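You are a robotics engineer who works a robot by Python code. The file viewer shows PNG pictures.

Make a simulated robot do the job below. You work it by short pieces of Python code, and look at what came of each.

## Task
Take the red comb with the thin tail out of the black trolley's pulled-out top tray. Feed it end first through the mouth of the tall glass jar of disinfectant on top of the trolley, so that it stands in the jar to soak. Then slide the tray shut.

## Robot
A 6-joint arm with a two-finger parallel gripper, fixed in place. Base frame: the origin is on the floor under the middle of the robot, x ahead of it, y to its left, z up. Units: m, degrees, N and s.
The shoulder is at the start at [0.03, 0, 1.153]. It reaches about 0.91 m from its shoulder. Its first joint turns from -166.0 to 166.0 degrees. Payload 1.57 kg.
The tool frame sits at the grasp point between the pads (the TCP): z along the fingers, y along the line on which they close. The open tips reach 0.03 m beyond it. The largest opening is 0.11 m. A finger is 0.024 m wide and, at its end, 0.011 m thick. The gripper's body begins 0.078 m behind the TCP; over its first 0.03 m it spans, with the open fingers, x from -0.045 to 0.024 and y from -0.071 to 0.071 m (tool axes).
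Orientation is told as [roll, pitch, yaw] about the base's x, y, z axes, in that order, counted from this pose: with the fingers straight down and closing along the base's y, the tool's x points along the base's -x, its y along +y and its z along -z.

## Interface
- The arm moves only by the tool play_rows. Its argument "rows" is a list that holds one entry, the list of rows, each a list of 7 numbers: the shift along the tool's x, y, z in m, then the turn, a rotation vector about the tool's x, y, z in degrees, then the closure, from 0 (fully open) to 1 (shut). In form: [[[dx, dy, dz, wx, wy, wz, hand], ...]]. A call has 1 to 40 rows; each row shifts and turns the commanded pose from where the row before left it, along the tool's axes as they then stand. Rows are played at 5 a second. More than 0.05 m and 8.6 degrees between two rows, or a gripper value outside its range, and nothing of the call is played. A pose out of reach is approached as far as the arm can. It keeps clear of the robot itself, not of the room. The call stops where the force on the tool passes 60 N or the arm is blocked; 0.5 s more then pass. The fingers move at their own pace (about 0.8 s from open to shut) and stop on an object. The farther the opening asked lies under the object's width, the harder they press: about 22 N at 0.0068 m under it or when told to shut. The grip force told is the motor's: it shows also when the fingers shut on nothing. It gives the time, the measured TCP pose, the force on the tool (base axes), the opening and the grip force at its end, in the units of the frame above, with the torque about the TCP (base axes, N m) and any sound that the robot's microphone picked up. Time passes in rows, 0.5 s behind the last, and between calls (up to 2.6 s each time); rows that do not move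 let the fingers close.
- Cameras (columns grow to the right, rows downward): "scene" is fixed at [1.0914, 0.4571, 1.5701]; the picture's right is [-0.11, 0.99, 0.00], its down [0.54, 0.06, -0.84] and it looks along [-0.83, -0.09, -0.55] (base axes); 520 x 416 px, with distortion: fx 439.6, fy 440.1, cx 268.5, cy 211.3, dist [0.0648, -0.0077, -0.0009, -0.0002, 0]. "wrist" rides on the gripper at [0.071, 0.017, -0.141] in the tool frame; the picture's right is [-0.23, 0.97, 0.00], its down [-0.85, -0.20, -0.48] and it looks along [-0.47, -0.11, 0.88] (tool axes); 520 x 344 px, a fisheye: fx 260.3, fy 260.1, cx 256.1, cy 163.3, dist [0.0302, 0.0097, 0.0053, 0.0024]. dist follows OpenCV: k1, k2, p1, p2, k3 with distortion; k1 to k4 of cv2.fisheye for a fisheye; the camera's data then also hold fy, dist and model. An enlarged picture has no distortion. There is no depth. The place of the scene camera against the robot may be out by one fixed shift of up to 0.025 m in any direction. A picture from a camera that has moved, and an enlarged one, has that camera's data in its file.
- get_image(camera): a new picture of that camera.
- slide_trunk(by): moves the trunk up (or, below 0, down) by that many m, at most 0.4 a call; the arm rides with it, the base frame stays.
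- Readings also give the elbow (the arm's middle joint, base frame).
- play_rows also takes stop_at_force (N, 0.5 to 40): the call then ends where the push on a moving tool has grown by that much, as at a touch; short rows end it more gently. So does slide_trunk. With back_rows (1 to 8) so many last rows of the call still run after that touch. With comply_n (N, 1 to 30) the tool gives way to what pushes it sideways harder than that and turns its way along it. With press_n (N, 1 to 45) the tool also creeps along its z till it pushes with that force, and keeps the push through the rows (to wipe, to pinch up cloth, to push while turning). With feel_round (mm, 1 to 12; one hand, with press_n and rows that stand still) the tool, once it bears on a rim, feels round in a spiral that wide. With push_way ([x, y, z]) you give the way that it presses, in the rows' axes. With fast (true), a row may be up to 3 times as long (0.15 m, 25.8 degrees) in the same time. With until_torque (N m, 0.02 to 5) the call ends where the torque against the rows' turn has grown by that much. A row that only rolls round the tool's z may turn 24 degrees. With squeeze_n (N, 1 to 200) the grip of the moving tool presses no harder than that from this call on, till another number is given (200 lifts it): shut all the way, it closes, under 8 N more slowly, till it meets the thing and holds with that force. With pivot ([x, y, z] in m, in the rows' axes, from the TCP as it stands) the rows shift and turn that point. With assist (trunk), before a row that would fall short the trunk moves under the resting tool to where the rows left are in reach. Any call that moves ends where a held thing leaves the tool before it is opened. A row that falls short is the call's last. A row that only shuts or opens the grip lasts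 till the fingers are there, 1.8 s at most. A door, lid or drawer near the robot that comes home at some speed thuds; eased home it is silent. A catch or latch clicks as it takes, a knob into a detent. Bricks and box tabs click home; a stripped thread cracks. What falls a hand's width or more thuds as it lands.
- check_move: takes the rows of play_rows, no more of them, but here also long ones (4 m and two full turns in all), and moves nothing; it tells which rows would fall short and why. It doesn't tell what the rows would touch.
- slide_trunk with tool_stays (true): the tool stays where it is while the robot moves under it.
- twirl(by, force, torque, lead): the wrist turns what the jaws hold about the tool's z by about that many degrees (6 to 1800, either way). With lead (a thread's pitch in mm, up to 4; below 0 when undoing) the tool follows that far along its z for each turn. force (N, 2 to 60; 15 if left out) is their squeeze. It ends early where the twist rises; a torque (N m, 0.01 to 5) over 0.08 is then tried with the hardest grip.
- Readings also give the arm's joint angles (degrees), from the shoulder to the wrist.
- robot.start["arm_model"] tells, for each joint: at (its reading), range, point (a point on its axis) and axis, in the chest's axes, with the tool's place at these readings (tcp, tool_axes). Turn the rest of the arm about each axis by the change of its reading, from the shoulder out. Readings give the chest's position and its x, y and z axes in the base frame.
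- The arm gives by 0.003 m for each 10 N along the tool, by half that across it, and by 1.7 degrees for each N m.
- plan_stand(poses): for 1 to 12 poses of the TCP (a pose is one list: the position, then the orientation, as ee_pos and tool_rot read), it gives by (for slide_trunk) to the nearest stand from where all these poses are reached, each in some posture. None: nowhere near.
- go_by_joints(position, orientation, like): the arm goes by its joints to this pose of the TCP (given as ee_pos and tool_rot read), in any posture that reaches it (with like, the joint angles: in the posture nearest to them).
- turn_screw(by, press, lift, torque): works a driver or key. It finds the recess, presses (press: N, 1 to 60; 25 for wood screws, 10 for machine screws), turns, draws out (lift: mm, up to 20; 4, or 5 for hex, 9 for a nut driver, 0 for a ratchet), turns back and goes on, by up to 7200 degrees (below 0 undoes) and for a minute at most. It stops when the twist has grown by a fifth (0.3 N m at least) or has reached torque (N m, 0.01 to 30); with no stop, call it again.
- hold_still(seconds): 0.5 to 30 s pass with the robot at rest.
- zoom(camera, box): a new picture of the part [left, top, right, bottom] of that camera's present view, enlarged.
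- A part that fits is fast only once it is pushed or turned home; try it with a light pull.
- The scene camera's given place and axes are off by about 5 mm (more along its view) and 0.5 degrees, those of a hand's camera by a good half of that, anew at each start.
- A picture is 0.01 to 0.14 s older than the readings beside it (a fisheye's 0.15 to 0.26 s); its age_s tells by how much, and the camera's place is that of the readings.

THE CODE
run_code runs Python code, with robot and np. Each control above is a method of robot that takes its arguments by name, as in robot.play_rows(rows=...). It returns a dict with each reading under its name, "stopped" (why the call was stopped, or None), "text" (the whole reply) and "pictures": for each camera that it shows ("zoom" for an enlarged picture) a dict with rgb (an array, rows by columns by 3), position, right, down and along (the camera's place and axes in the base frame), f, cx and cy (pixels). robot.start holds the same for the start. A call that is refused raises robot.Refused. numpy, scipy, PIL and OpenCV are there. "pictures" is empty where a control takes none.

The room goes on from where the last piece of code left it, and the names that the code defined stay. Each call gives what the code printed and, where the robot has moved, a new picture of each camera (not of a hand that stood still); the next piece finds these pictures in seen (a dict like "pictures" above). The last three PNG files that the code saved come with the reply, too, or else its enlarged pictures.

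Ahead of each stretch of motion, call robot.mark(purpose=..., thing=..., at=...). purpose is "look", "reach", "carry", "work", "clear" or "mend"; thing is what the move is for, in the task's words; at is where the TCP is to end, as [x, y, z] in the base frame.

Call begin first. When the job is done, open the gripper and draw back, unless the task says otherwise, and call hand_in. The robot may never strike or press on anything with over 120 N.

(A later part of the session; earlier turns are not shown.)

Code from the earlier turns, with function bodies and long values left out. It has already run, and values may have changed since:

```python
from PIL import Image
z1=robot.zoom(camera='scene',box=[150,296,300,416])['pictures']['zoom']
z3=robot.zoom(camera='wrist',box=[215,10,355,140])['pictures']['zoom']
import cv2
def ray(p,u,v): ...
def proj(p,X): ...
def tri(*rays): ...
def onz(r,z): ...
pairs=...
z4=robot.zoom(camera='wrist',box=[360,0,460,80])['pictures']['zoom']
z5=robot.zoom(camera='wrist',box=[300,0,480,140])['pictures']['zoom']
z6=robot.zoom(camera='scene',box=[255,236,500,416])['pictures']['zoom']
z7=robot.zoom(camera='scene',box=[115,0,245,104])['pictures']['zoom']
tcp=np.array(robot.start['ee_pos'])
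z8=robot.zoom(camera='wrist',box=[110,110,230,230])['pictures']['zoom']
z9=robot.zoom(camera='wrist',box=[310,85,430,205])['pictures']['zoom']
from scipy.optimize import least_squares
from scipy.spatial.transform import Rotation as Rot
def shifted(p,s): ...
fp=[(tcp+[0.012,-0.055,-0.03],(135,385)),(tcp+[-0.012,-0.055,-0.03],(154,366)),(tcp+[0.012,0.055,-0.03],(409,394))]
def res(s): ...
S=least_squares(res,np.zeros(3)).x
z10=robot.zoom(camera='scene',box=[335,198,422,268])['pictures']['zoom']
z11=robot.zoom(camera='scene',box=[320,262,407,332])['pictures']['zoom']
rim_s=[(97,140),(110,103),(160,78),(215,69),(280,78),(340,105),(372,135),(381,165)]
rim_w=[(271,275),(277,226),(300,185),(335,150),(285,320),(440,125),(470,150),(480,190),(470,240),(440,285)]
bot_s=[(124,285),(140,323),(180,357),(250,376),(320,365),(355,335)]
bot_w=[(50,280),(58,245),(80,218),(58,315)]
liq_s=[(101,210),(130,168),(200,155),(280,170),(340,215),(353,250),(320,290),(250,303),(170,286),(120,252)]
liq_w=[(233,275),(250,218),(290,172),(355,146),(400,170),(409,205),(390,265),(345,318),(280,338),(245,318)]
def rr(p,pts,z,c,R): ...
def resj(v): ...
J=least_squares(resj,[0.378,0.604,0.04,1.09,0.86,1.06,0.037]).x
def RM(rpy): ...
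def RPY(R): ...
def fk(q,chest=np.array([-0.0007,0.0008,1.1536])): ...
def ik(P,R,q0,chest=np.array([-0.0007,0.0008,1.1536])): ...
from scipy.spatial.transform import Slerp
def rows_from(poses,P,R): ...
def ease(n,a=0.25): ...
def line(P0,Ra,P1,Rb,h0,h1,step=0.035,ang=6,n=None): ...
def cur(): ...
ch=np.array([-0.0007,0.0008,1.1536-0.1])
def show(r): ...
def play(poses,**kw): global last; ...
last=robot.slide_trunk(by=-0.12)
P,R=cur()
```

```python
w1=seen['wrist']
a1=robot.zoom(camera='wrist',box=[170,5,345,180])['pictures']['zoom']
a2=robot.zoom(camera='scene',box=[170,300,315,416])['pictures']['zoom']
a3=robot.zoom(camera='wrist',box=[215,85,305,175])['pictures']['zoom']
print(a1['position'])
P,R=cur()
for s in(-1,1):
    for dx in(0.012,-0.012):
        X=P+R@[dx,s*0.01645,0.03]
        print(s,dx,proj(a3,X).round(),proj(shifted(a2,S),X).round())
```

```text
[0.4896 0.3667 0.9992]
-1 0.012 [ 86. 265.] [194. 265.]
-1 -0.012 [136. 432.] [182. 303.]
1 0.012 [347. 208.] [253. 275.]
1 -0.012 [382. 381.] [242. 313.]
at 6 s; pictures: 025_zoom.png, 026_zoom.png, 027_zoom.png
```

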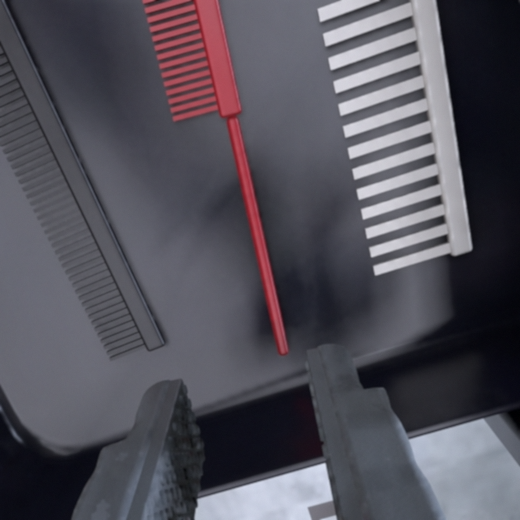

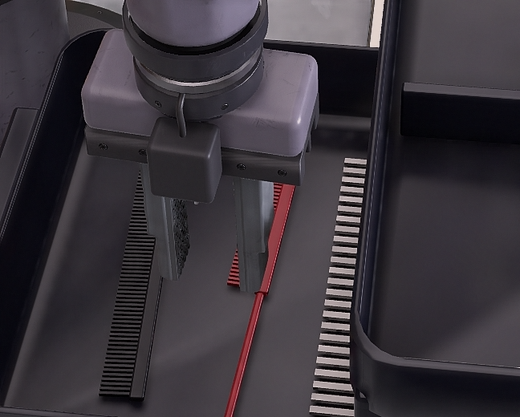

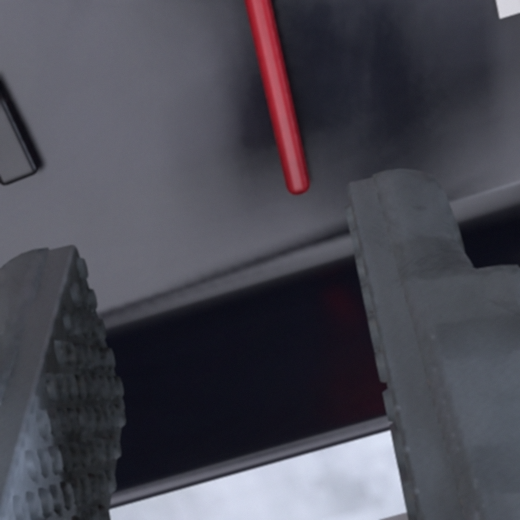

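```python
def corr(p,v):
    q=dict(p);sc=np.allclose(p['position'],[1.0914,0.4571,1.5701],atol=1e-3)
    C=np.array([p['right'],p['down'],p['along']]).T
    t,w=(v[0:3],v[3:6]) if sc else (C@v[6:9],v[9:12])
    C2=C@Rot.from_rotvec(w).as_matrix()
    q['position']=np.array(p['position'])+t;q['right'],q['down'],q['along']=C2.T
    return q
P1,R1=cur()
known=[(z7,X,uv) for X,uv in fp]
known+=[(z8,tcp+[-0.012,-0.055,-0.03],(315,134)),(z8,tcp+[0.012,-0.055,-0.03],(357,238)),(z9,tcp+[-0.012,0.055,-0.03],(74,127)),(z9,tcp+[0.012,0.055,-0.03],(80,233))]
known+=[(a2,P1+R1@[-0.012,-0.01645,0.03],(177,279)),(a2,P1+R1@[-0.012,0.01645,0.03],(239,291)),(a3,P1+R1@[0.012,-0.01645,0.03],(78,246)),(a3,P1+R1@[0.012,0.01645,0.03],(345,183))]
obs={k:[(z1,a),(z3,b)] for k,(a,b) in pairs.items()}
obs['red near teeth'].append((a1,(174,122)));obs['red near spine'].append((a1,(241,113)))
obs['blk near teeth'].append((a1,(110,359)));obs['blk near spine'].append((a1,(165,345)))
obs['tail tip']=[(z3,(268,396)),(a1,(284,354))]
obs['tail root']=[(z3,(260,290)),(a1,(232,117)),(z1,(320,297))]
obs['white near']=[(z3,(313,362)),(a1,(375,276))]
obs['white sp near']=[(z3,(358,355)),(a1,(472,251))]
obs['div left']=[(z6,(60,204)),(z5,(58,326))]
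obs['div right']=[(z6,(423,229)),(z5,(349,258))]
def tri0(rs):
    A=np.zeros((3,3));b=np.zeros(3)
    for o,d in rs:
        M=np.eye(3)-np.outer(d,d);A+=M;b+=M@o
    X=np.linalg.solve(A,b);A*=0;b*=0
    for o,d in rs:
        M=(np.eye(3)-np.outer(d,d))/np.sum((X-o)**2);A+=M;b+=M@o
    return np.linalg.solve(A,b)
def resb(v):
    r=[]
    for p,X,uv in known:
        o,d=ray(corr(p,v),*uv);r+=list(np.cross(X-o,d)/0.001)
    for k,ol in obs.items():
        rs=[ray(corr(p,v),*uv) for p,uv in ol];X=tri0(rs)
        for o,d in rs:r+=list(np.cross(X-o,d)/np.linalg.norm(X-o)/0.0015)
    return np.r_[r,v[:3]/0.015,v[3:6]/0.007,v[6:9]/0.003,v[9:]/0.004]
V=least_squares(resb,np.zeros(12),x_scale=0.01).x;print(V.round(4),np.abs(resb(V)).max(),resb(V).std())
for k,ol in obs.items():
    rs=[ray(corr(p,V),*uv) for p,uv in ol];print(k,tri0(rs).round(4),tri(*rs)[1])
def resj(v):
    c=v[:2];A,B,C=corr(z10,V),corr(z4,V),corr(z11,V)
    return np.array(rr(A,rim_s,v[3],c,v[2])+rr(B,rim_w,v[3],c,v[2])+rr(C,bot_s,v[4],c,v[2])+rr(B,bot_w,v[4],c,v[2])+rr(A,liq_s,v[5],c,v[6])+rr(B,liq_w,v[5],c,v[6]))
J=least_squares(resj,J).x;print(J.round(4),resj(J).std())
for q in[(412,100),(414,160),(400,20)]: print([onz(ray(corr(w1,V),*q),z) for z in(0.88,0.90)])
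```

```text
[ 0.0066  0.0118  0.0121 -0.0094  0.0136  0.0008 -0.0005  0.0025 -0.0003
 -0.0016  0.0052 -0.0001] 1.9479830479772684 0.4637284297116731
red far teeth [0.3756 0.3436 0.7074] [0.0003, 0.0003]
red far spine [0.3787 0.3707 0.7091] [0.0004, 0.0004]
red near teeth [0.4832 0.3354 0.7062] [0.0001, 0.0002, 0.0002]
red near spine [0.4882 0.3616 0.7105] [0.0002, 0.0004, 0.0004]
blk far teeth [0.3764 0.2603 0.7057] [0.0008, 0.0008]
blk far spine [0.3763 0.2859 0.7074] [0.0003, 0.0003]
blk near teeth [0.5647 0.2725 0.7066] [0.0007, 0.0006, 0.0001]
blk near spine [0.5659 0.2992 0.7077] [0.0004, 0.0012, 0.001]
white far teeth [0.3764 0.4003 0.707 ] [0.0008, 0.0008]
handle far outer [0.4023 0.1822 0.7615] [0.0002, 0.0002]
handle near outer [0.5409 0.1823 0.7625] [0.0001, 0.0001]
tail tip [0.5869 0.3499 0.707 ] [0.0004, 0.0004]
tail root [0.4884 0.3578 0.7094] [0.0007, 0.0004, 0.0008]
white near [0.5684 0.3991 0.694 ] [0.0, 0.0]
white sp near [0.5684 0.4404 0.7037] [0.0002, 0.0002]
div left [0.4654 0.4394 0.8808] [0.0025, 0.0025]
div right [0.4657 0.7827 0.8876] [0.0002, 0.0002]
[0.3814 0.6106 0.0451 1.09   0.8524 1.0576 0.0409] 0.0008371111937191098
[array([0.5424, 0.4356, 0.88  ]), array([0.5339, 0.424 , 0.9   ])]
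[array([0.5797, 0.4355, 0.88  ]), array([0.5651, 0.4239, 0.9   ])]
[array([0.5006, 0.4346, 0.88  ]), array([0.4991, 0.4232, 0.9   ])]
at 6 s; pictures: none, as the robot has not moved
```

```python
G=np.array([0.570,0.3513,0.735])
P,R=cur()
path=line(P,R,[G[0],G[1],0.755],RM([0,0,-4.6]),0.7,0.78,step=0.02)
print(robot.check_move(rows=[rows_from(path+[(G-[0,0,0.008],RM([0,0,-4.6]),0.78)],P,R)])['text'])
robot.mark(purpose='reach',thing='red comb with the thin tail',at=G.tolist())
play(path,stop_at_force=8)
b1=robot.zoom(camera='wrist',box=[195,70,315,190])['pictures']['zoom']
b2=robot.zoom(camera='scene',box=[170,300,315,416])['pictures']['zoom']
```

```text
every row is in reach
time: 10.4
ee_pos: [0.5704, 0.3507, 0.7552]
tool_rot: [0.0, -0.5, -4.9]
ft_force: [-0.4, 0.4, 0.5]
wrist_torque: [-0.03, 0.01, 0.02]
finger_gap: 0.0239
gripper_force: 0.1
joint angles: [-33.0, 73.7, 0.0, 40.6, -21.9, 77.1, 16.1]
elbow: [0.3162, 0.184, 1.0954]
joints allow a turn about the tool's z of: [150.0, -180.0]
trunk travel left (down, up): [-0.026, 0.564]
chest position: [-0.0005, 0.0006, 1.0326]
chest axes: [[1.0, 0.0, 0.0], [0.0, 1.0, 0.0], [0.0, 0.0, 1.0]]
at 10 s; pictures: scene, wrist, 030_zoom.png, 031_zoom.png
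```

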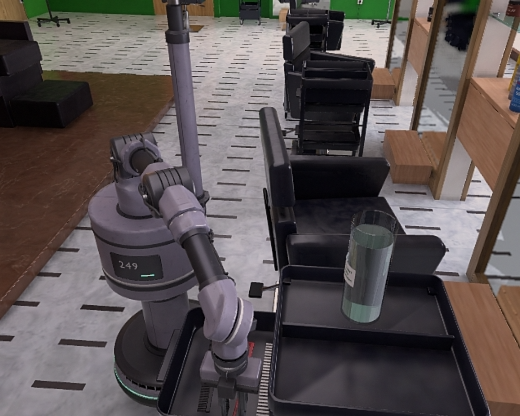

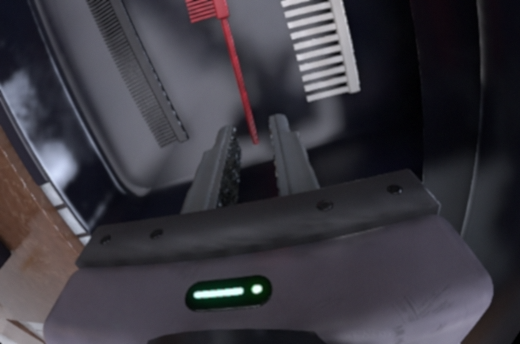

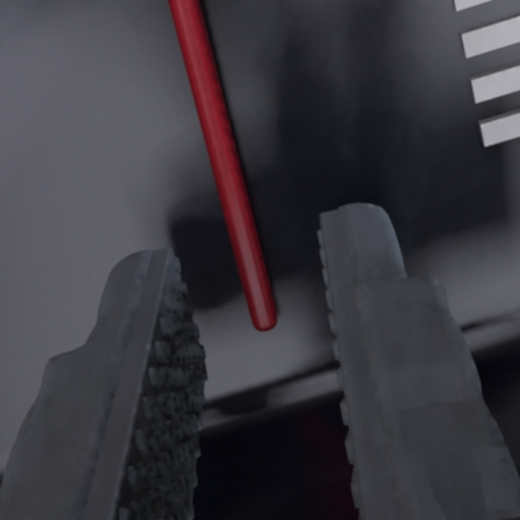

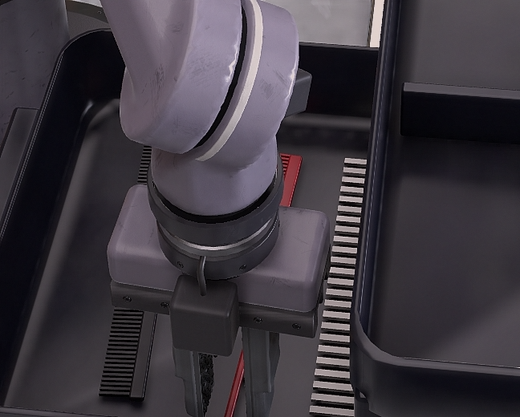

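```python
w2=seen['wrist']
print('tip',tri(ray(corr(b1,V),265,329),ray(corr(a1,V),284,354),ray(corr(z3,V),268,396)))
print('root',tri(ray(corr(w2,V),224,18),ray(corr(a1,V),232,117),ray(corr(z3,V),260,290),ray(corr(z1,V),320,297)))
P,R=cur()
for q in[(265,329),(228,170),(184,0)]:
    X=onz(ray(corr(b1,V),*q),0.707);print(X,(R.T@(X-P)).round(4))
for s in(-1,1): print(proj(corr(b1,V),P+R@[0.012,s*0.012,0.03]))
```

```text
tip (array([0.585 , 0.3491, 0.7113]), [0.0022, 0.0011, 0.0013])
root (array([0.4877, 0.3571, 0.7097]), [0.0019, 0.0011, 0.001, 0.0006])
[0.5852 0.347  0.707 ] [-0.0146 -0.0024  0.0483]
[0.5531 0.3503 0.707 ] [ 0.0176 -0.0019  0.048 ]
[0.5233 0.3525 0.707 ] [ 0.0475 -0.0022  0.0478]
[175.29001087 245.27895153]
[314.24302723 214.77903011]
at 10 s; pictures: none, as the robot has not moved
```

```python
P,R=cur()
Rg=RM([0,0,-4.9])
robot.mark(purpose='reach',thing='red comb with the thin tail',at=[0.569,0.349,0.735])
path=[(np.array([0.5697,0.3498,0.750]),RM([0,-0.25,-4.9]),0.78),(np.array([0.569,0.349,0.745]),Rg,0.78)]+[(np.array([0.569,0.349,z]),Rg,0.78) for z in np.arange(0.742,0.7275,-0.001)]
play(path,stop_at_force=3)
c1=robot.zoom(camera='wrist',box=[195,70,315,190])['pictures']['zoom']
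```

```text
time: 13.2
ee_pos: [0.568, 0.3472, 0.7371]
tool_rot: [0.0, 0.1, -4.8]
ft_force: [-1.1, -0.3, 0.1]
wrist_torque: [0.01, 0.01, 0.0]
finger_gap: 0.0239
gripper_force: 0.4
joint angles: [-32.8, 75.0, 0.0, 41.3, -21.0, 75.2, 16.5]
elbow: [0.3172, 0.1839, 1.0864]
joints allow a turn about the tool's z of: [150.0, -180.0]
trunk travel left (down, up): [-0.027, 0.563]
chest position: [-0.0005, 0.0006, 1.0325]
chest axes: [[1.0, 0.0, 0.0], [0.0, 1.0, 0.0], [0.0, 0.0, 1.0]]
stopped in row 11: the force on the tool changed by as much as was asked; the commanded pose now lies on the row's line, as far along as the tool got
at 13 s; pictures: scene, wrist, 034_zoom.png
```

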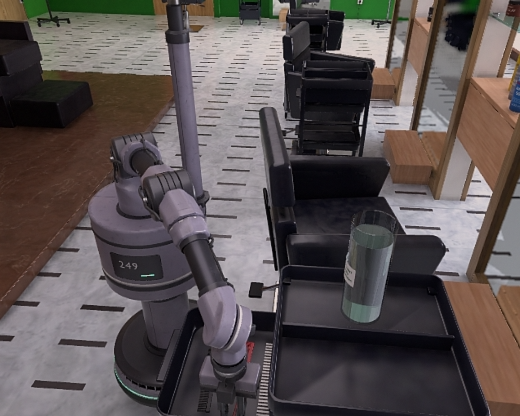

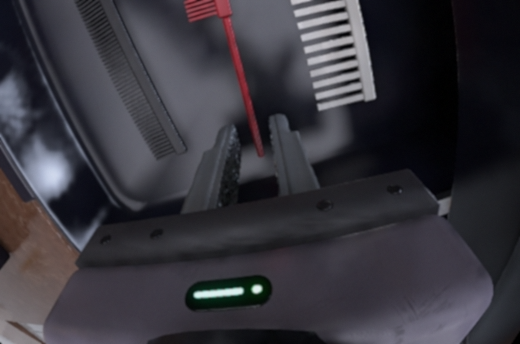

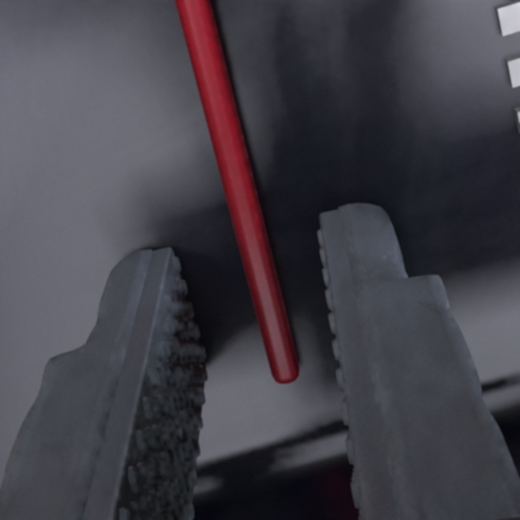

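```python
robot.mark(purpose='reach',thing='red comb with the thin tail',at=[0.568,0.348,0.737])
last=robot.play_rows(rows=[[[0,0.0008,0,0,0,0,0.86],[0,0,0,0,0,0,1],[0,0,0,0,0,0,1],[0,0,0,0,0,0,1]]]);print(last['text'])
c2=robot.zoom(camera='wrist',box=[165,0,345,180])['pictures']['zoom']
```

```text
time: 14.8
ee_pos: [0.5695, 0.3505, 0.7378]
tool_rot: [0.0, 0.1, -4.8]
ft_force: [0.4, -0.6, 1.1]
mean force: [0.17, -0.3, 0.17]
wrist_torque: [0.01, 0.0, -0.01]
finger_gap: 0.0042
gripper_force: 22.0
joint angles: [-32.9, 75.5, 0.0, 40.2, -21.3, 76.0, 16.3]
elbow: [0.3152, 0.1843, 1.0827]
joints allow a turn about the tool's z of: [150.0, -180.0]
trunk travel left (down, up): [-0.027, 0.563]
chest position: [-0.0005, 0.0006, 1.0326]
chest axes: [[1.0, 0.0, 0.0], [0.0, 1.0, 0.0], [0.0, 0.0, 1.0]]
at 15 s; pictures: scene, wrist, 037_zoom.png
```

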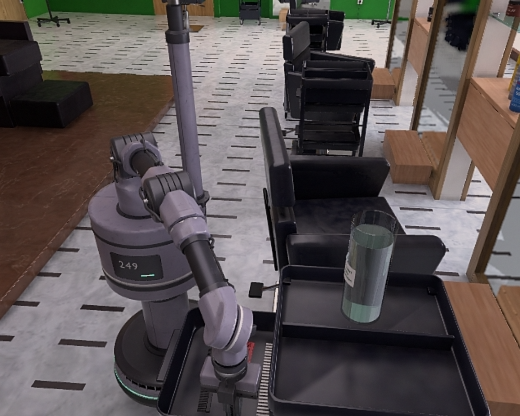

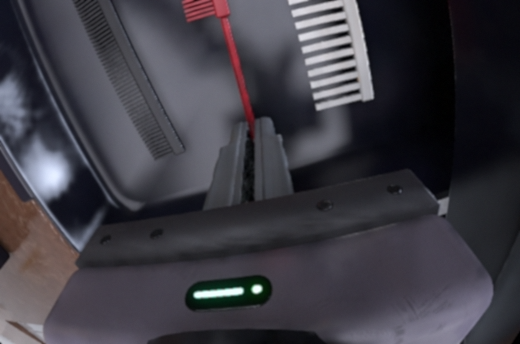

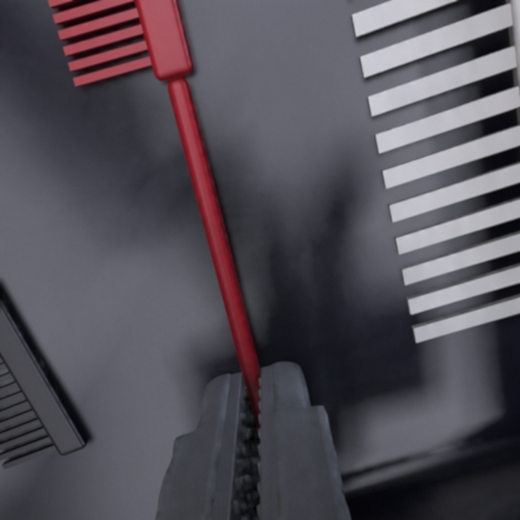

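```python
P,R=cur();Pg,Rgr=P,R
robot.mark(purpose='carry',thing='red comb with the thin tail',at=[0.567,0.346,0.80])
play(line(P,R,[0.567,0.346,0.80],R,1,1,n=7))
c3=robot.zoom(camera='wrist',box=[165,0,345,180])['pictures']['zoom']
c4=robot.zoom(camera='scene',box=[170,300,315,416])['pictures']['zoom']
```

```text
time: 16.7
ee_pos: [0.5679, 0.3464, 0.7988]
tool_rot: [0.0, 0.1, -4.8]
ft_force: [-0.3, -0.2, -0.2]
wrist_torque: [0.02, -0.02, 0.0]
finger_gap: 0.0042
gripper_force: 21.5
joint angles: [-32.8, 67.9, 0.0, 44.5, -22.7, 80.0, 14.8]
elbow: [0.3098, 0.1765, 1.1311]
joints allow a turn about the tool's z of: [150.0, -180.0]
trunk travel left (down, up): [-0.027, 0.563]
chest position: [-0.0004, 0.0006, 1.0325]
chest axes: [[1.0, 0.0, -0.0001], [0.0, 1.0, 0.0], [0.0001, 0.0, 1.0]]
at 17 s; pictures: scene, wrist, 040_zoom.png, 041_zoom.png
```

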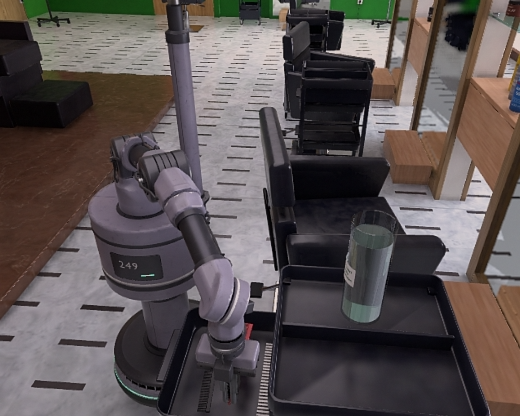

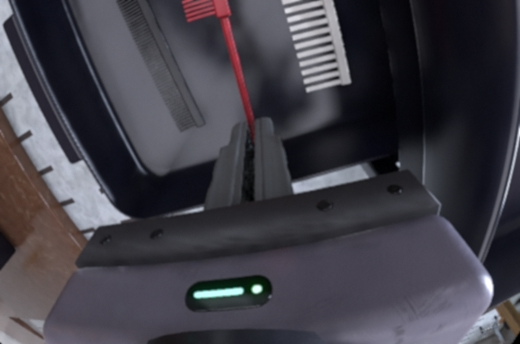

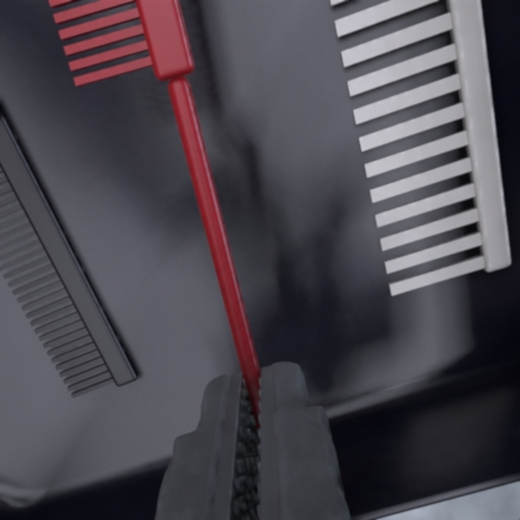

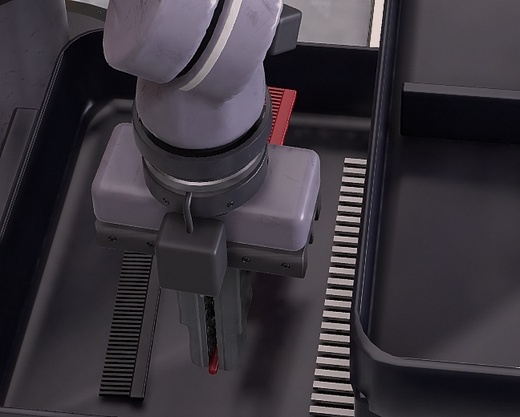

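```python
from scipy.interpolate import PchipInterpolator
def spline(W,n,a=0.2):
    # W: list of (t,pos,rpy,hand)
    t=[w[0] for w in W];f=PchipInterpolator(t,np.array([[*w[1],*w[2],w[3]] for w in W]))
    return [(v[:3],RM(v[3:6]),float(np.clip(v[6],0,1))) for v in f(np.clip(ease(n,a),0,1)*t[-1])]
Jc=np.array([0.381,0.610]);Rj=RM([0,-90,95])
off=Rj@[0,-0.0095,0.028]
Pj=np.array([Jc[0]-off[0],Jc[1]-off[1],1.315]);print(Pj)
P,R=cur()
W=[(0,P,last['tool_rot'],1),(0.2,[0.555,0.335,0.95],[0,-3,-3],1),(0.5,[0.49,0.37,1.19],[0,-42,50],1),(0.78,[0.415,0.48,1.31],[0,-76,86],1),(1,Pj,[0,-90,95],1)]
path=spline(W,32)
q=np.array(last['joint angles']);ch=np.array(last['chest position'])
comb=np.array([[x,y,0.028] for x in np.linspace(0,0.192,9) for y in(-0.023,0.004)])
for p,r,h in path:
    q,e=ik(p,r,q,ch);C=p+comb@r.T
    dj=np.hypot(np.maximum(0,np.linalg.norm(C[:,:2]-Jc,axis=1)-0.045),np.maximum(0,C[:,2]-1.092)).min()
    print(p.round(3),q.round(0),C[-1].round(3),round(dj,3))
rows=rows_from(path,P,R);print(np.linalg.norm(np.array(rows)[:,:3],axis=1).max(),np.linalg.norm(np.array(rows)[:,3:6],axis=1).max())
print(robot.check_move(rows=[rows_from(path+[(np.array([Pj[0],Pj[1],1.10]),Rj,1)],P,R)])['text'])
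```

```text
[0.37397651 0.58127857 1.315     ]
[0.568 0.346 0.801] [-33.  68.   0.  44. -23.  81.  14.] [0.377 0.366 0.773] 0.199
[0.568 0.345 0.808] [-33.  67.   0.  44. -23.  82.  14.] [0.377 0.365 0.78 ] 0.2
[0.567 0.343 0.819] [-32.  66.   0.  45. -24.  82.  14.] [0.376 0.363 0.791] 0.202
[0.567 0.341 0.835] [-32.  64.   0.  45. -24.  83.  13.] [0.376 0.361 0.807] 0.204
[0.565 0.339 0.856] [-32.  62.   0.  46. -25.  85.  12.] [0.374 0.358 0.826] 0.207
[0.563 0.337 0.881] [-32.  59.   0.  47. -26.  87.  12.] [0.372 0.355 0.85 ] 0.21
[0.56  0.336 0.911] [-33.  56.   0.  48. -27.  89.  11.] [0.369 0.352 0.877] 0.213
[0.556 0.335 0.941] [-33.  53.   0.  48. -29.  92.   9.] [0.366 0.35  0.904] 0.216
[0.552 0.335 0.971] [-34.  50.   0.  48. -30.  93.   8.] [0.363 0.345 0.93 ] 0.22
[0.546 0.337 1.004] [-35.  46.   0.  51. -31.  92.   6.] [0.359 0.333 0.952] 0.231
[0.538 0.341 1.039] [-36.  40.   0.  57. -31.  87.   3.] [0.358 0.316 0.971] 0.242
[0.529 0.345 1.073] [-37.  33.   0.  63. -29.  80.  -1.] [0.362 0.297 0.987] 0.248
[0.52  0.35  1.106] [-37.  26.   0.  69. -25.  71.  -7.] [0.371 0.282 1.002] 0.245
[0.51  0.356 1.138] [-37.  21.   0.  75. -18.  63. -15.] [0.384 0.273 1.016] 0.235
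[0.5   0.363 1.166] [-36.  16.   0.  79.  -9.  57. -25.] [0.397 0.272 1.029] 0.226
[0.49 0.37 1.19] [-35.  13.   0.  81.   0.  53. -36.] [0.407 0.278 1.041] 0.221
[0.48  0.379 1.212] [-33.  11.   0.  83.  10.  51. -47.] [0.415 0.29  1.053] 0.217
[0.469 0.392 1.235] [-32.  10.   0.  83.  21.  51. -59.] [0.421 0.309 1.066] 0.211
[0.458 0.407 1.256] [-32.  10.   0.  83.  31.  53. -70.] [0.425 0.335 1.079] 0.202
[0.447 0.424 1.276] [-31.  10.   0.  82.  39.  55. -80.] [0.425 0.364 1.092] 0.187
[0.436 0.442 1.292] [-32.  12.   0.  81.  46.  58. -88.] [0.422 0.395 1.104] 0.167
[0.426 0.46  1.304] [-32.  13.   0.  79.  52.  60. -95.] [0.417 0.427 1.112] 0.141
[0.417 0.477 1.31 ] [ -33.   15.    0.   79.   58.   62. -100.] [0.411 0.456 1.117] 0.114
[0.408 0.494 1.311] [ -35.   16.    0.   79.   63.   62. -105.] [0.404 0.484 1.118] 0.087
[0.4   0.511 1.313] [ -36.   18.    0.   79.   67.   63. -109.] [0.396 0.511 1.119] 0.062
[0.393 0.529 1.314] [ -38.   20.    0.   78.   71.   63. -112.] [0.388 0.537 1.12 ] 0.039
[0.386 0.545 1.314] [ -39.   22.    0.   77.   74.   64. -114.] [0.382 0.56  1.121] 0.029
[0.382 0.558 1.315] [ -40.   23.    0.   75.   76.   63. -116.] [0.376 0.578 1.122] 0.03
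[0.378 0.568 1.315] [ -41.   24.    0.   75.   78.   63. -117.] [0.372 0.592 1.122] 0.03
[0.376 0.575 1.315] [ -42.   25.    0.   74.   79.   62. -117.] [0.37  0.601 1.123] 0.031
[0.374 0.58  1.315] [ -43.   25.    0.   74.   80.   62. -118.] [0.368 0.607 1.123] 0.031
[0.374 0.581 1.315] [ -43.   25.    0.   73.   80.   62. -118.] [0.368 0.609 1.123] 0.031
0.03568340600265834 10.984500053005156
every row is in reach
at 17 s; pictures: scene, wrist
```

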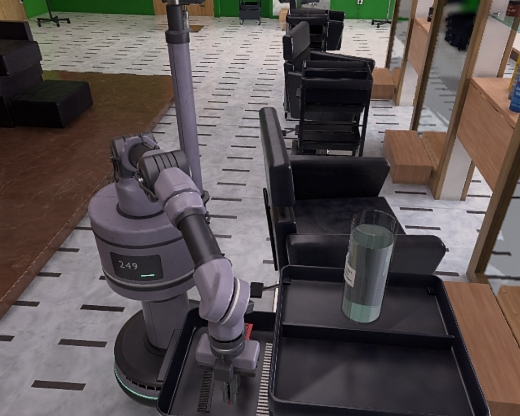

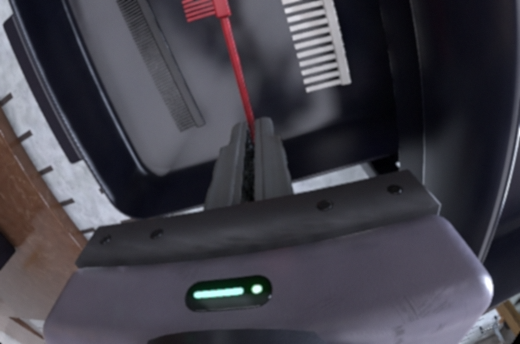

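```python
W=[(0,P,last['tool_rot'],1),(0.2,[0.555,0.335,0.95],[0,-4,-2],1),(0.5,[0.49,0.37,1.19],[0,-38,44],1),(0.78,[0.415,0.48,1.31],[0,-73,82],1),(1,Pj,[0,-90,95],1)]
path=spline(W,40)
rows=rows_from(path,P,R);print(np.linalg.norm(np.array(rows)[:,:3],axis=1).max(),np.linalg.norm(np.array(rows)[:,3:6],axis=1).max())
t=robot.check_move(rows=[rows])['text'];print(t)
if 'every row is in reach' in t:
    robot.mark(purpose='carry',thing='red comb to the mouth of the glass jar',at=Pj.tolist())
    play(path)
    d1=robot.zoom(camera='scene',box=[270,70,480,250])['pictures']['zoom']
```

```text
0.028582111764498184 7.5165841017104675
every row is in reach
time: 24.9
ee_pos: [0.3728, 0.5807, 1.314]
tool_rot: [-30.4, -89.9, 125.1]
ft_force: [0.9, 0.0, 0.1]
wrist_torque: [-0.03, -0.03, 0.0]
finger_gap: 0.0042
gripper_force: 22.0
joint angles: [-43.0, 24.9, 0.0, 74.4, 80.7, 61.3, -118.3]
elbow: [0.1574, 0.121, 1.3302]
joints allow a turn about the tool's z of: [290.0, -50.0]
trunk travel left (down, up): [-0.027, 0.563]
chest position: [-0.0005, 0.0006, 1.0326]
chest axes: [[1.0, 0.0, 0.0], [0.0, 1.0, 0.0], [0.0, 0.0, 1.0]]
at 25 s; pictures: scene, wrist, 047_zoom.png
```

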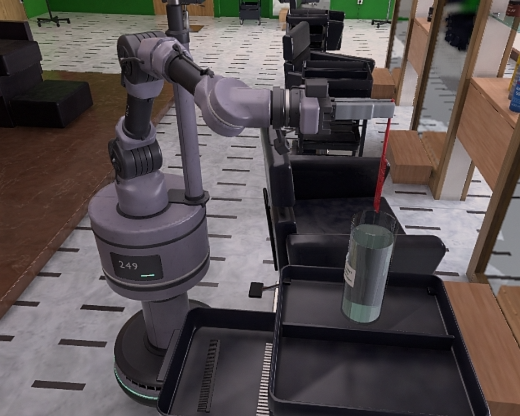

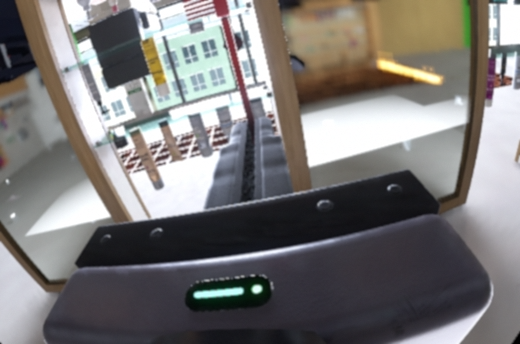

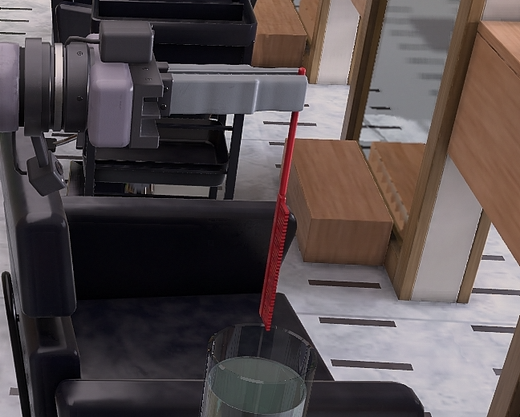

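```python
def overlay(p,name,pts,sc=2):
    im=cv2.resize(np.ascontiguousarray(p['rgb']),None,fx=sc,fy=sc,interpolation=cv2.INTER_CUBIC);c=corr(p,V)
    for X in pts:
        u=(proj(c,X)+.5)*sc-.5
        if np.all(np.abs(u)<5000): cv2.circle(im,(int(round(u[0])),int(round(u[1]))),2,(255,255,0),-1)
    Image.fromarray(im).save(name)
def ring(z,r): return [[J[0]+r*np.cos(a),J[1]+r*np.sin(a),z] for a in np.linspace(0,2*np.pi,25)]
P,R=cur()
d2=robot.zoom(camera='scene',box=[290,90,480,242])['pictures']['zoom']
overlay(d2,'o.png',list(P+comb@R.T)+ring(J[3],J[2]))
print(P+comb[-2:]@R.T)
```

```text
[[0.39362108 0.61021625 1.12197846]
 [0.36671188 0.6080039  1.12195461]]
at 25 s; pictures: o.png
```

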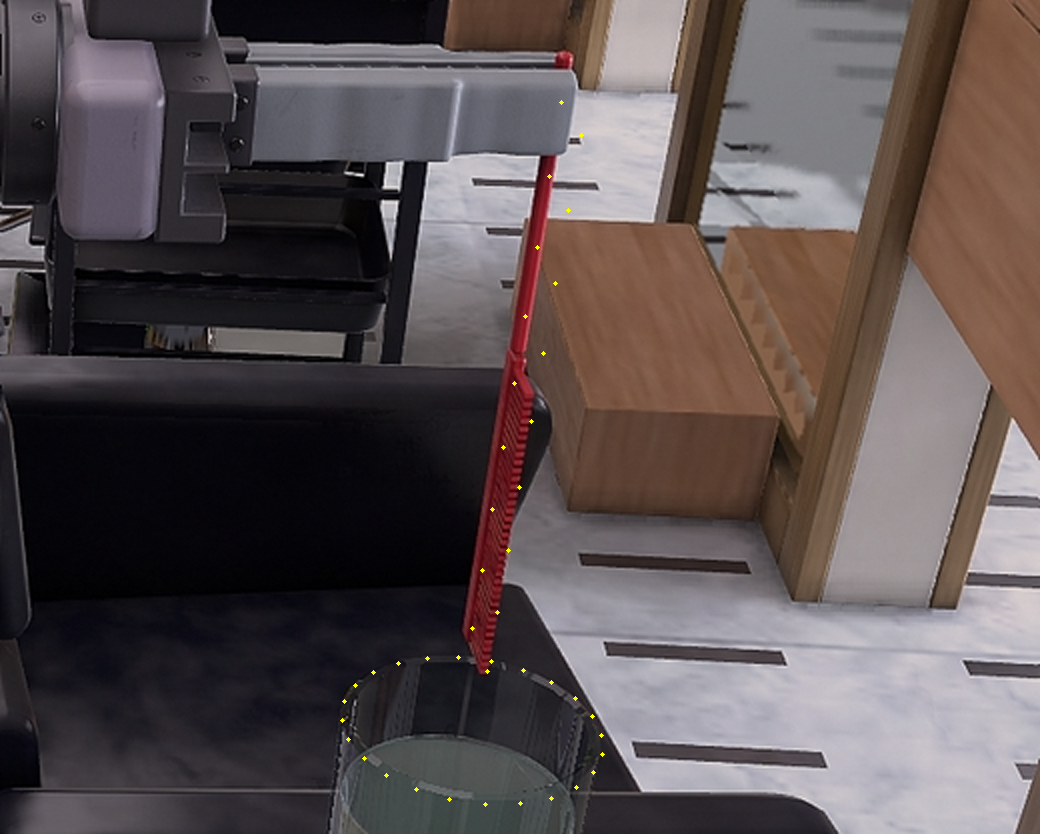

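```python
P,R=cur()
robot.mark(purpose='carry',thing='red comb into the glass jar',at=[Pj[0],Pj[1],1.107])
play(line(P,R,[Pj[0],Pj[1],1.135],Rj,1,1,step=0.016))
e1=robot.zoom(camera='scene',box=[280,170,470,330])['pictures']['zoom']
e2=robot.zoom(camera='wrist',box=[150,0,340,180])['pictures']['zoom']
P,R=cur()
overlay(e1,'o1.png',ring(J[3],J[2]));overlay(e2,'o2.png',ring(J[3],J[2]))
```

```text
time: 28.4
ee_pos: [0.3727, 0.5816, 1.137]
tool_rot: [-103.2, -90.0, -161.6]
ft_force: [-0.3, -0.1, -0.5]
wrist_torque: [0.04, -0.03, -0.02]
finger_gap: 0.0042
gripper_force: 22.4
joint angles: [-42.8, 34.1, 0.0, 92.7, 94.9, 71.5, -153.2]
elbow: [0.1951, 0.1491, 1.2986]
joints allow a turn about the tool's z of: [320.0, -20.0]
trunk travel left (down, up): [-0.027, 0.563]
chest position: [-0.0006, 0.0005, 1.0326]
chest axes: [[1.0, 0.0, 0.0001], [0.0, 1.0, 0.0001], [-0.0001, -0.0001, 1.0]]
at 28 s; pictures: scene, wrist, o1.png, o2.png
```

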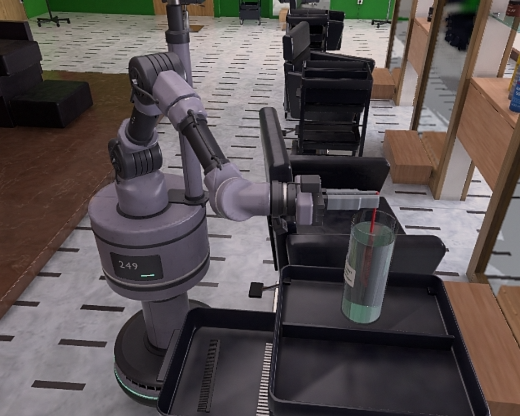

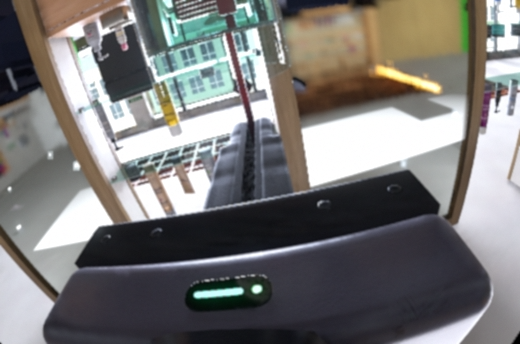

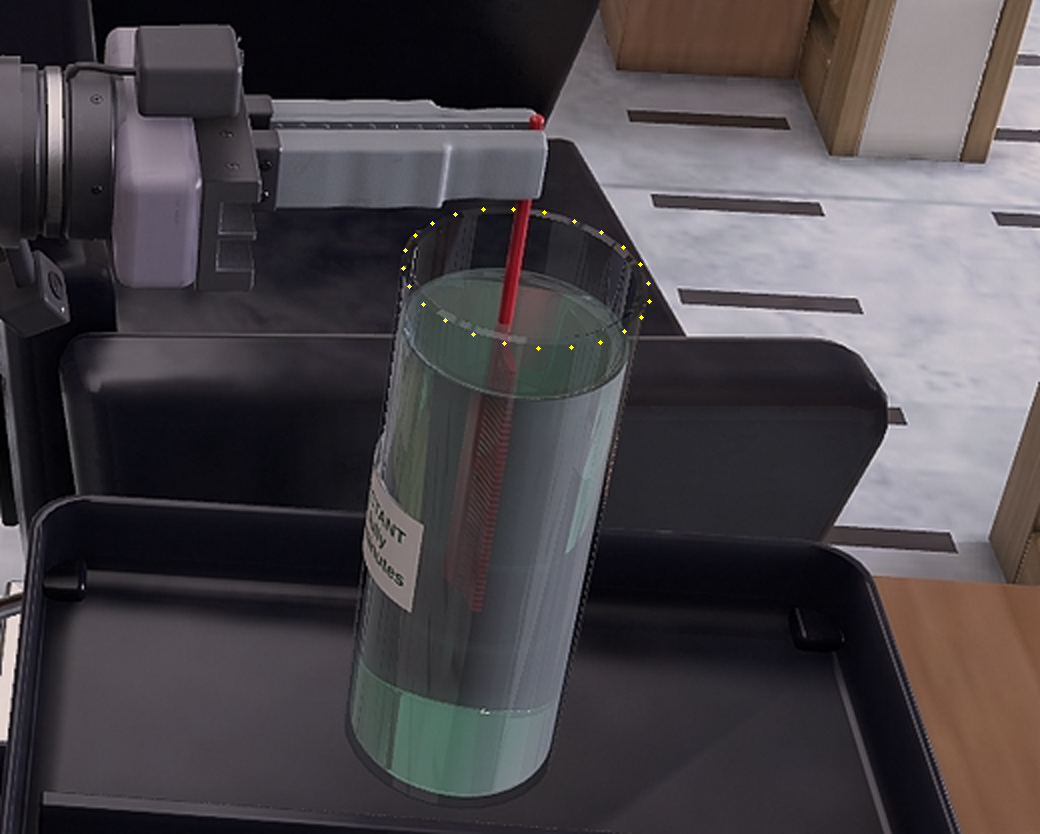

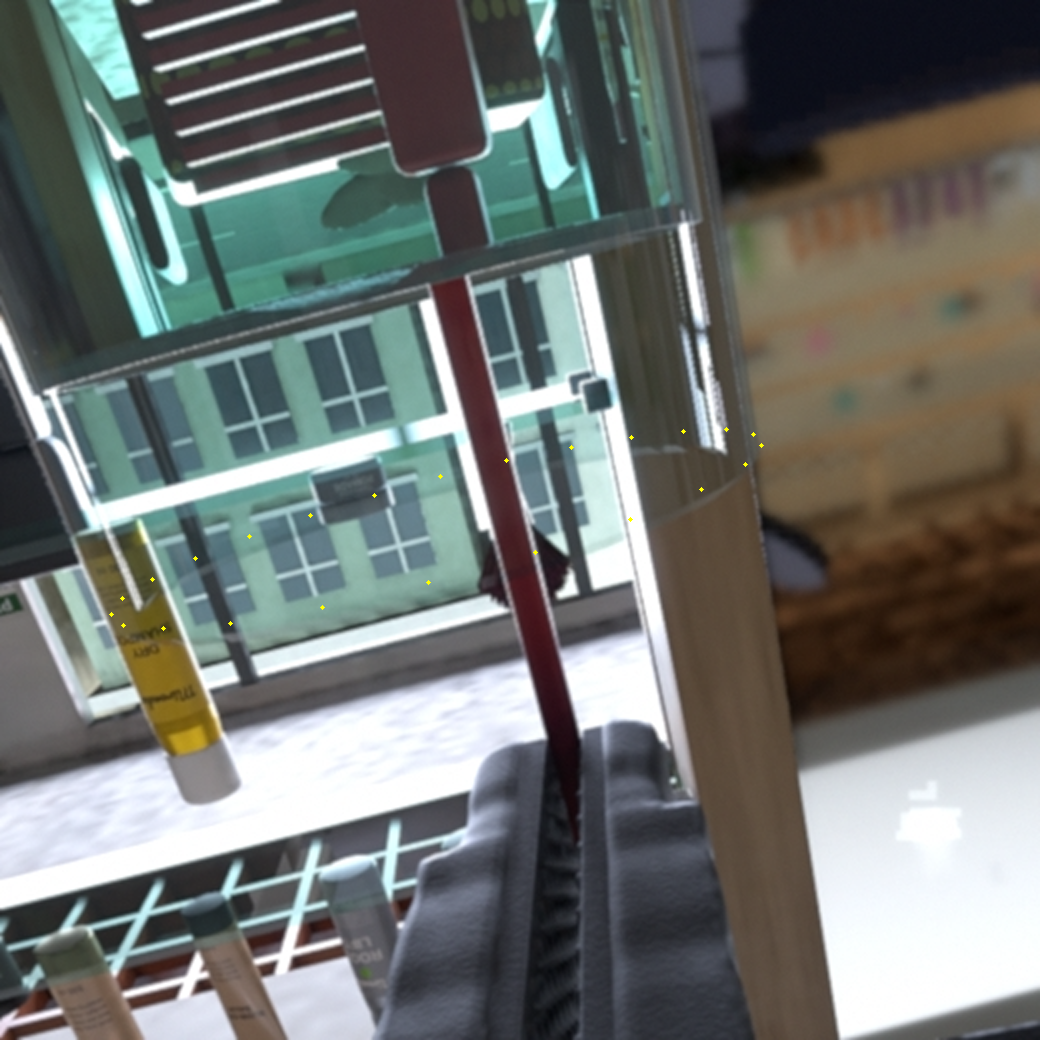

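```python
P,R=cur()
robot.mark(purpose='carry',thing='red comb into the glass jar',at=[P[0],P[1],1.109])
play(line(P,R,[P[0],P[1],1.110],R,1,1,n=7),stop_at_force=3)
if last['stopped'] is None:
    robot.mark(purpose='clear',thing='red comb in the glass jar',at=list(last['ee_pos']))
    last=robot.play_rows(rows=[[[0,0,0,0,0,0,0.78],[0,0,0,0,0,0,0.78]]]);print(last['text'])
f1=robot.zoom(camera='scene',box=[280,170,470,330])['pictures']['zoom']
```

```text
time: 30.2
ee_pos: [0.3742, 0.5807, 1.1089]
tool_rot: [-155.3, -90.0, -109.4]
ft_force: [0.8, -0.5, -0.4]
wrist_torque: [0.0, 0.0, 0.01]
finger_gap: 0.0042
gripper_force: 21.8
joint angles: [-42.7, 36.7, 0.0, 94.0, 96.1, 73.6, -157.8]
elbow: [0.2004, 0.157, 1.2851]
joints allow a turn about the tool's z of: [330.0, -10.0]
trunk travel left (down, up): [-0.027, 0.563]
chest position: [-0.0004, 0.0006, 1.0326]
chest axes: [[1.0, 0.0, -0.0001], [0.0, 1.0, 0.0], [0.0001, 0.0, 1.0]]
time: 31.2
ee_pos: [0.3742, 0.5807, 1.1089]
tool_rot: [-140.0, -90.0, -124.8]
ft_force: [0.6, 0.6, -1.4]
mean force: [0.12, -0.09, 0.33]
wrist_torque: [-0.03, 0.03, -0.01]
finger_gap: 0.0241
gripper_force: 0.1
joint angles: [-42.7, 36.7, 0.0, 94.0, 96.0, 73.6, -157.8]
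elbow: [0.2004, 0.157, 1.2851]
joints allow a turn about the tool's z of: [330.0, -10.0]
trunk travel left (down, up): [-0.027, 0.563]
chest position: [-0.0005, 0.0006, 1.0326]
chest axes: [[1.0, 0.0, 0.0], [0.0, 1.0, 0.0], [0.0, 0.0, 1.0]]
at 31 s; pictures: scene, wrist, 056_zoom.png
```

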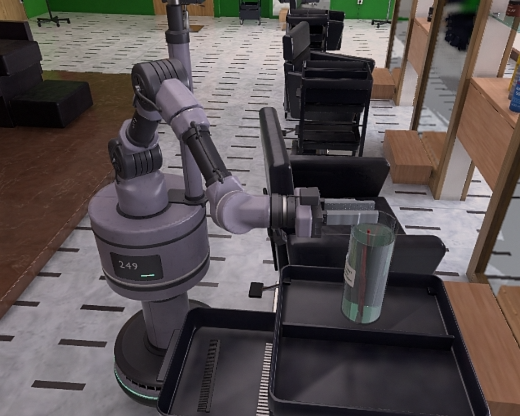

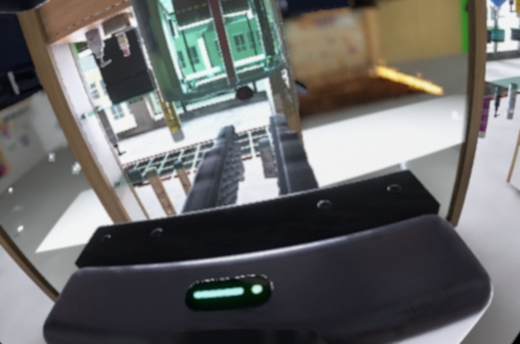

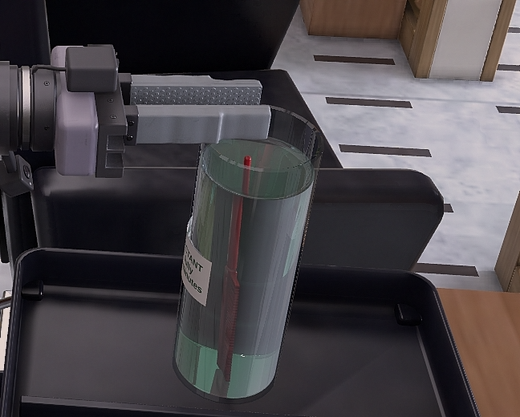

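```python
g1=robot.zoom(camera='scene',box=[135,305,235,385])['pictures']['zoom']
P,R=cur();ch=np.array(last['chest position'])
for pitch,yaw in((-45,90),(-60,90),(-70,90),(-80,90)):
    q=np.array(last['joint angles']);print(pitch,yaw)
    W=[(0,P,[0,-90,95],.78),(0.25,[0.385,0.44,1.125],[0,-86,95],.78),(0.7,[0.45,0.17,0.97],[0,pitch,yaw],.78),(1,[0.4715,0.11,0.79],[0,pitch,yaw],.78)]
    pp=spline(W,20)+line(np.array(W[-1][1]),RM(W[-1][2]),[0.4715,0.39,0.77],RM(W[-1][2]),1,1,n=8)
    for i,(p,r,h) in enumerate(pp):
        q,e=ik(p,r,q,ch)
        if i%4==3:print('  ',p.round(2),q.round(0),round(e,3),fk(q,ch)[2][5].round(2))
```

```text
-45 90
   [0.38 0.51 1.12] [ -36.   29.    0.  103.   89.   79. -159.] 0.0 [0.4  0.27 1.13]
   [0.4  0.36 1.11] [ -18.   19.    0.  113.   64.   84. -154.] 0.0 [0.42 0.12 1.16]
   [0.44 0.2  1.  ] [  -3.   19.    0.  111.   36.   74. -142.] 0.0 [0.44 0.02 1.17]
   [0.46 0.13 0.87] [   6.   36.    0.  110.   39.   67. -157.] 0.0 [ 0.46 -0.05  1.05]
   [0.47 0.11 0.79] [   8.   48.    0.  107.   44.   62. -165.] 0.0 [ 0.47 -0.06  0.96]
   [0.47 0.25 0.78] [ -10.   50.    0.  106.   62.   54. -160.] 0.0 [0.47 0.08 0.95]
   [0.47 0.39 0.77] [ -26.   55.    0.   95.   71.   46. -148.] 0.0 [0.47 0.22 0.94]
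-60 90
   [0.38 0.51 1.12] [ -36.   29.    0.  103.   89.   79. -159.] 0.0 [0.4  0.27 1.13]
   [0.4  0.36 1.11] [ -17.   20.    0.  114.   66.   87. -158.] 0.0 [0.42 0.12 1.15]
   [0.44 0.2  1.  ] [   2.   24.    0.  114.   44.   84. -159.] 0.0 [ 0.44 -0.01  1.12]
   [0.46 0.13 0.87] [  11.   43.    0.  109.   42.   81. -174.] 0.0 [ 0.46 -0.08  1.  ]
   [0.47 0.11 0.79] [  13.   56.    0.  103.   45.   79. -180.] 0.0 [ 0.47 -0.1   0.91]
   [0.47 0.25 0.78] [  -5.   57.    0.  104.   65.   71. -178.] 0.0 [0.47 0.04 0.9 ]
   [0.47 0.39 0.77] [ -22.   61.    0.   96.   80.   63. -170.] 0.0 [0.47 0.18 0.89]
-70 90
   [0.38 0.51 1.12] [ -36.   29.    0.  103.   89.   78. -158.] 0.0 [0.4  0.27 1.13]
   [0.4  0.36 1.11] [ -17.   21.    0.  115.   67.   89. -161.] 0.0 [0.42 0.12 1.14]
   [0.44 0.2  1.  ] [   4.   29.    0.  115.   47.   93. -170.] 0.0 [ 0.44 -0.03  1.08]
   [0.46 0.13 0.87] [  13.   49.    0.  107.   42.   92. -183.] 0.0 [ 0.46 -0.1   0.96]
   [0.47 0.11 0.79] [  15.   62.    0.   99.   43.   90. -188.] 0.0 [ 0.47 -0.12  0.87]
   [0.47 0.25 0.78] [  -3.   63.    0.  102.   63.   83. -187.] 0.0 [0.47 0.02 0.86]
   [0.47 0.39 0.77] [ -20.   66.    0.   94.   81.   76. -181.] 0.0 [0.47 0.16 0.85]
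-80 90
   [0.38 0.51 1.12] [ -36.   29.    0.  103.   88.   78. -158.] 0.0 [0.4  0.27 1.13]
   [0.4  0.36 1.11] [ -17.   22.    0.  115.   68.   92. -164.] 0.0 [0.42 0.12 1.13]
   [0.44 0.2  1.  ] [   6.   34.    0.  115.   48.  102. -181.] 0.0 [ 0.44 -0.04  1.05]
   [0.46 0.13 0.87] [  15.   55.    0.  104.   40.  104. -192.] 0.0 [ 0.46 -0.11  0.92]
   [0.47 0.11 0.79] [  16.   68.    0.   94.   39.  103. -196.] 0.0 [ 0.47 -0.13  0.83]
   [0.47 0.25 0.78] [  -1.   69.    0.   98.   60.   96. -195.] 0.0 [0.47 0.01 0.82]
   [0.47 0.39 0.77] [ -19.   72.    0.   91.   79.   89. -189.] 0.0 [0.47 0.15 0.81]
at 33 s; pictures: 058_zoom.png
```

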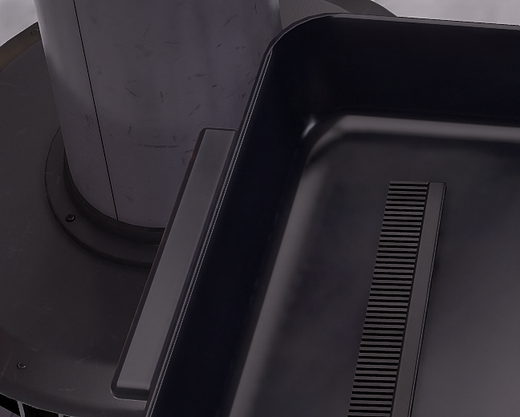

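```python
P,R=cur()
Rp=RM([0,-45,90]);Pp=np.array([0.4715,0.152,0.763])-Rp@[0,0,0.03]
W=[(0,P,[0,-90,95.2],.78),(0.1,[0.379,0.52,1.122],[0,-88,95],.78),(0.35,[0.405,0.36,1.10],[0,-72,94],.78),(0.7,[0.452,0.18,0.96],[0,-48,91],.78),(1,Pp,[0,-45,90],.78)]
path=spline(W,26)
rows=rows_from(path,P,R);print(np.linalg.norm(np.array(rows)[:,:3],axis=1).max(),np.linalg.norm(np.array(rows)[:,3:6],axis=1).max())
print([ (p+r@[0.012,0,0.03]).round(3).tolist() for p,r,h in path[:7]])
t=robot.check_move(rows=[rows_from(path+[(Pp+[0,0.29,0],Rp,.78)],P,R)])['text'];print(t)
if 'every row is in reach' in t:
    robot.mark(purpose='reach',thing="handle of the trolley's top tray",at=Pp.tolist())
    play(path)
    h1=robot.zoom(camera='wrist',box=[120,30,380,200])['pictures']['zoom']
    h2=robot.zoom(camera='scene',box=[105,295,235,399])['pictures']['zoom']
```

```text
0.03533734724783791 4.136092738292134
[[0.372, 0.608, 1.098], [0.372, 0.599, 1.1], [0.373, 0.585, 1.104], [0.375, 0.566, 1.108], [0.377, 0.54, 1.109], [0.382, 0.508, 1.106], [0.387, 0.475, 1.101]]
every row is in reach
time: 38.2
ee_pos: [0.4716, 0.1319, 0.7838]
tool_rot: [0.1, -45.0, 90.4]
ft_force: [0.1, 0.5, -0.6]
wrist_torque: [-0.03, 0.01, 0.01]
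finger_gap: 0.0241
gripper_force: 0.2
joint angles: [5.1, 49.3, 0.0, 107.0, 47.7, 60.4, -165.6]
elbow: [0.3137, -0.0269, 1.2289]
joints allow a turn about the tool's z of: [330.0, 0.0]
trunk travel left (down, up): [-0.027, 0.563]
chest position: [-0.0004, 0.0007, 1.0326]
chest axes: [[1.0, 0.0, -0.0002], [0.0, 1.0, -0.0001], [0.0002, 0.0001, 1.0]]
at 38 s; pictures: scene, wrist, 061_zoom.png, 062_zoom.png
```

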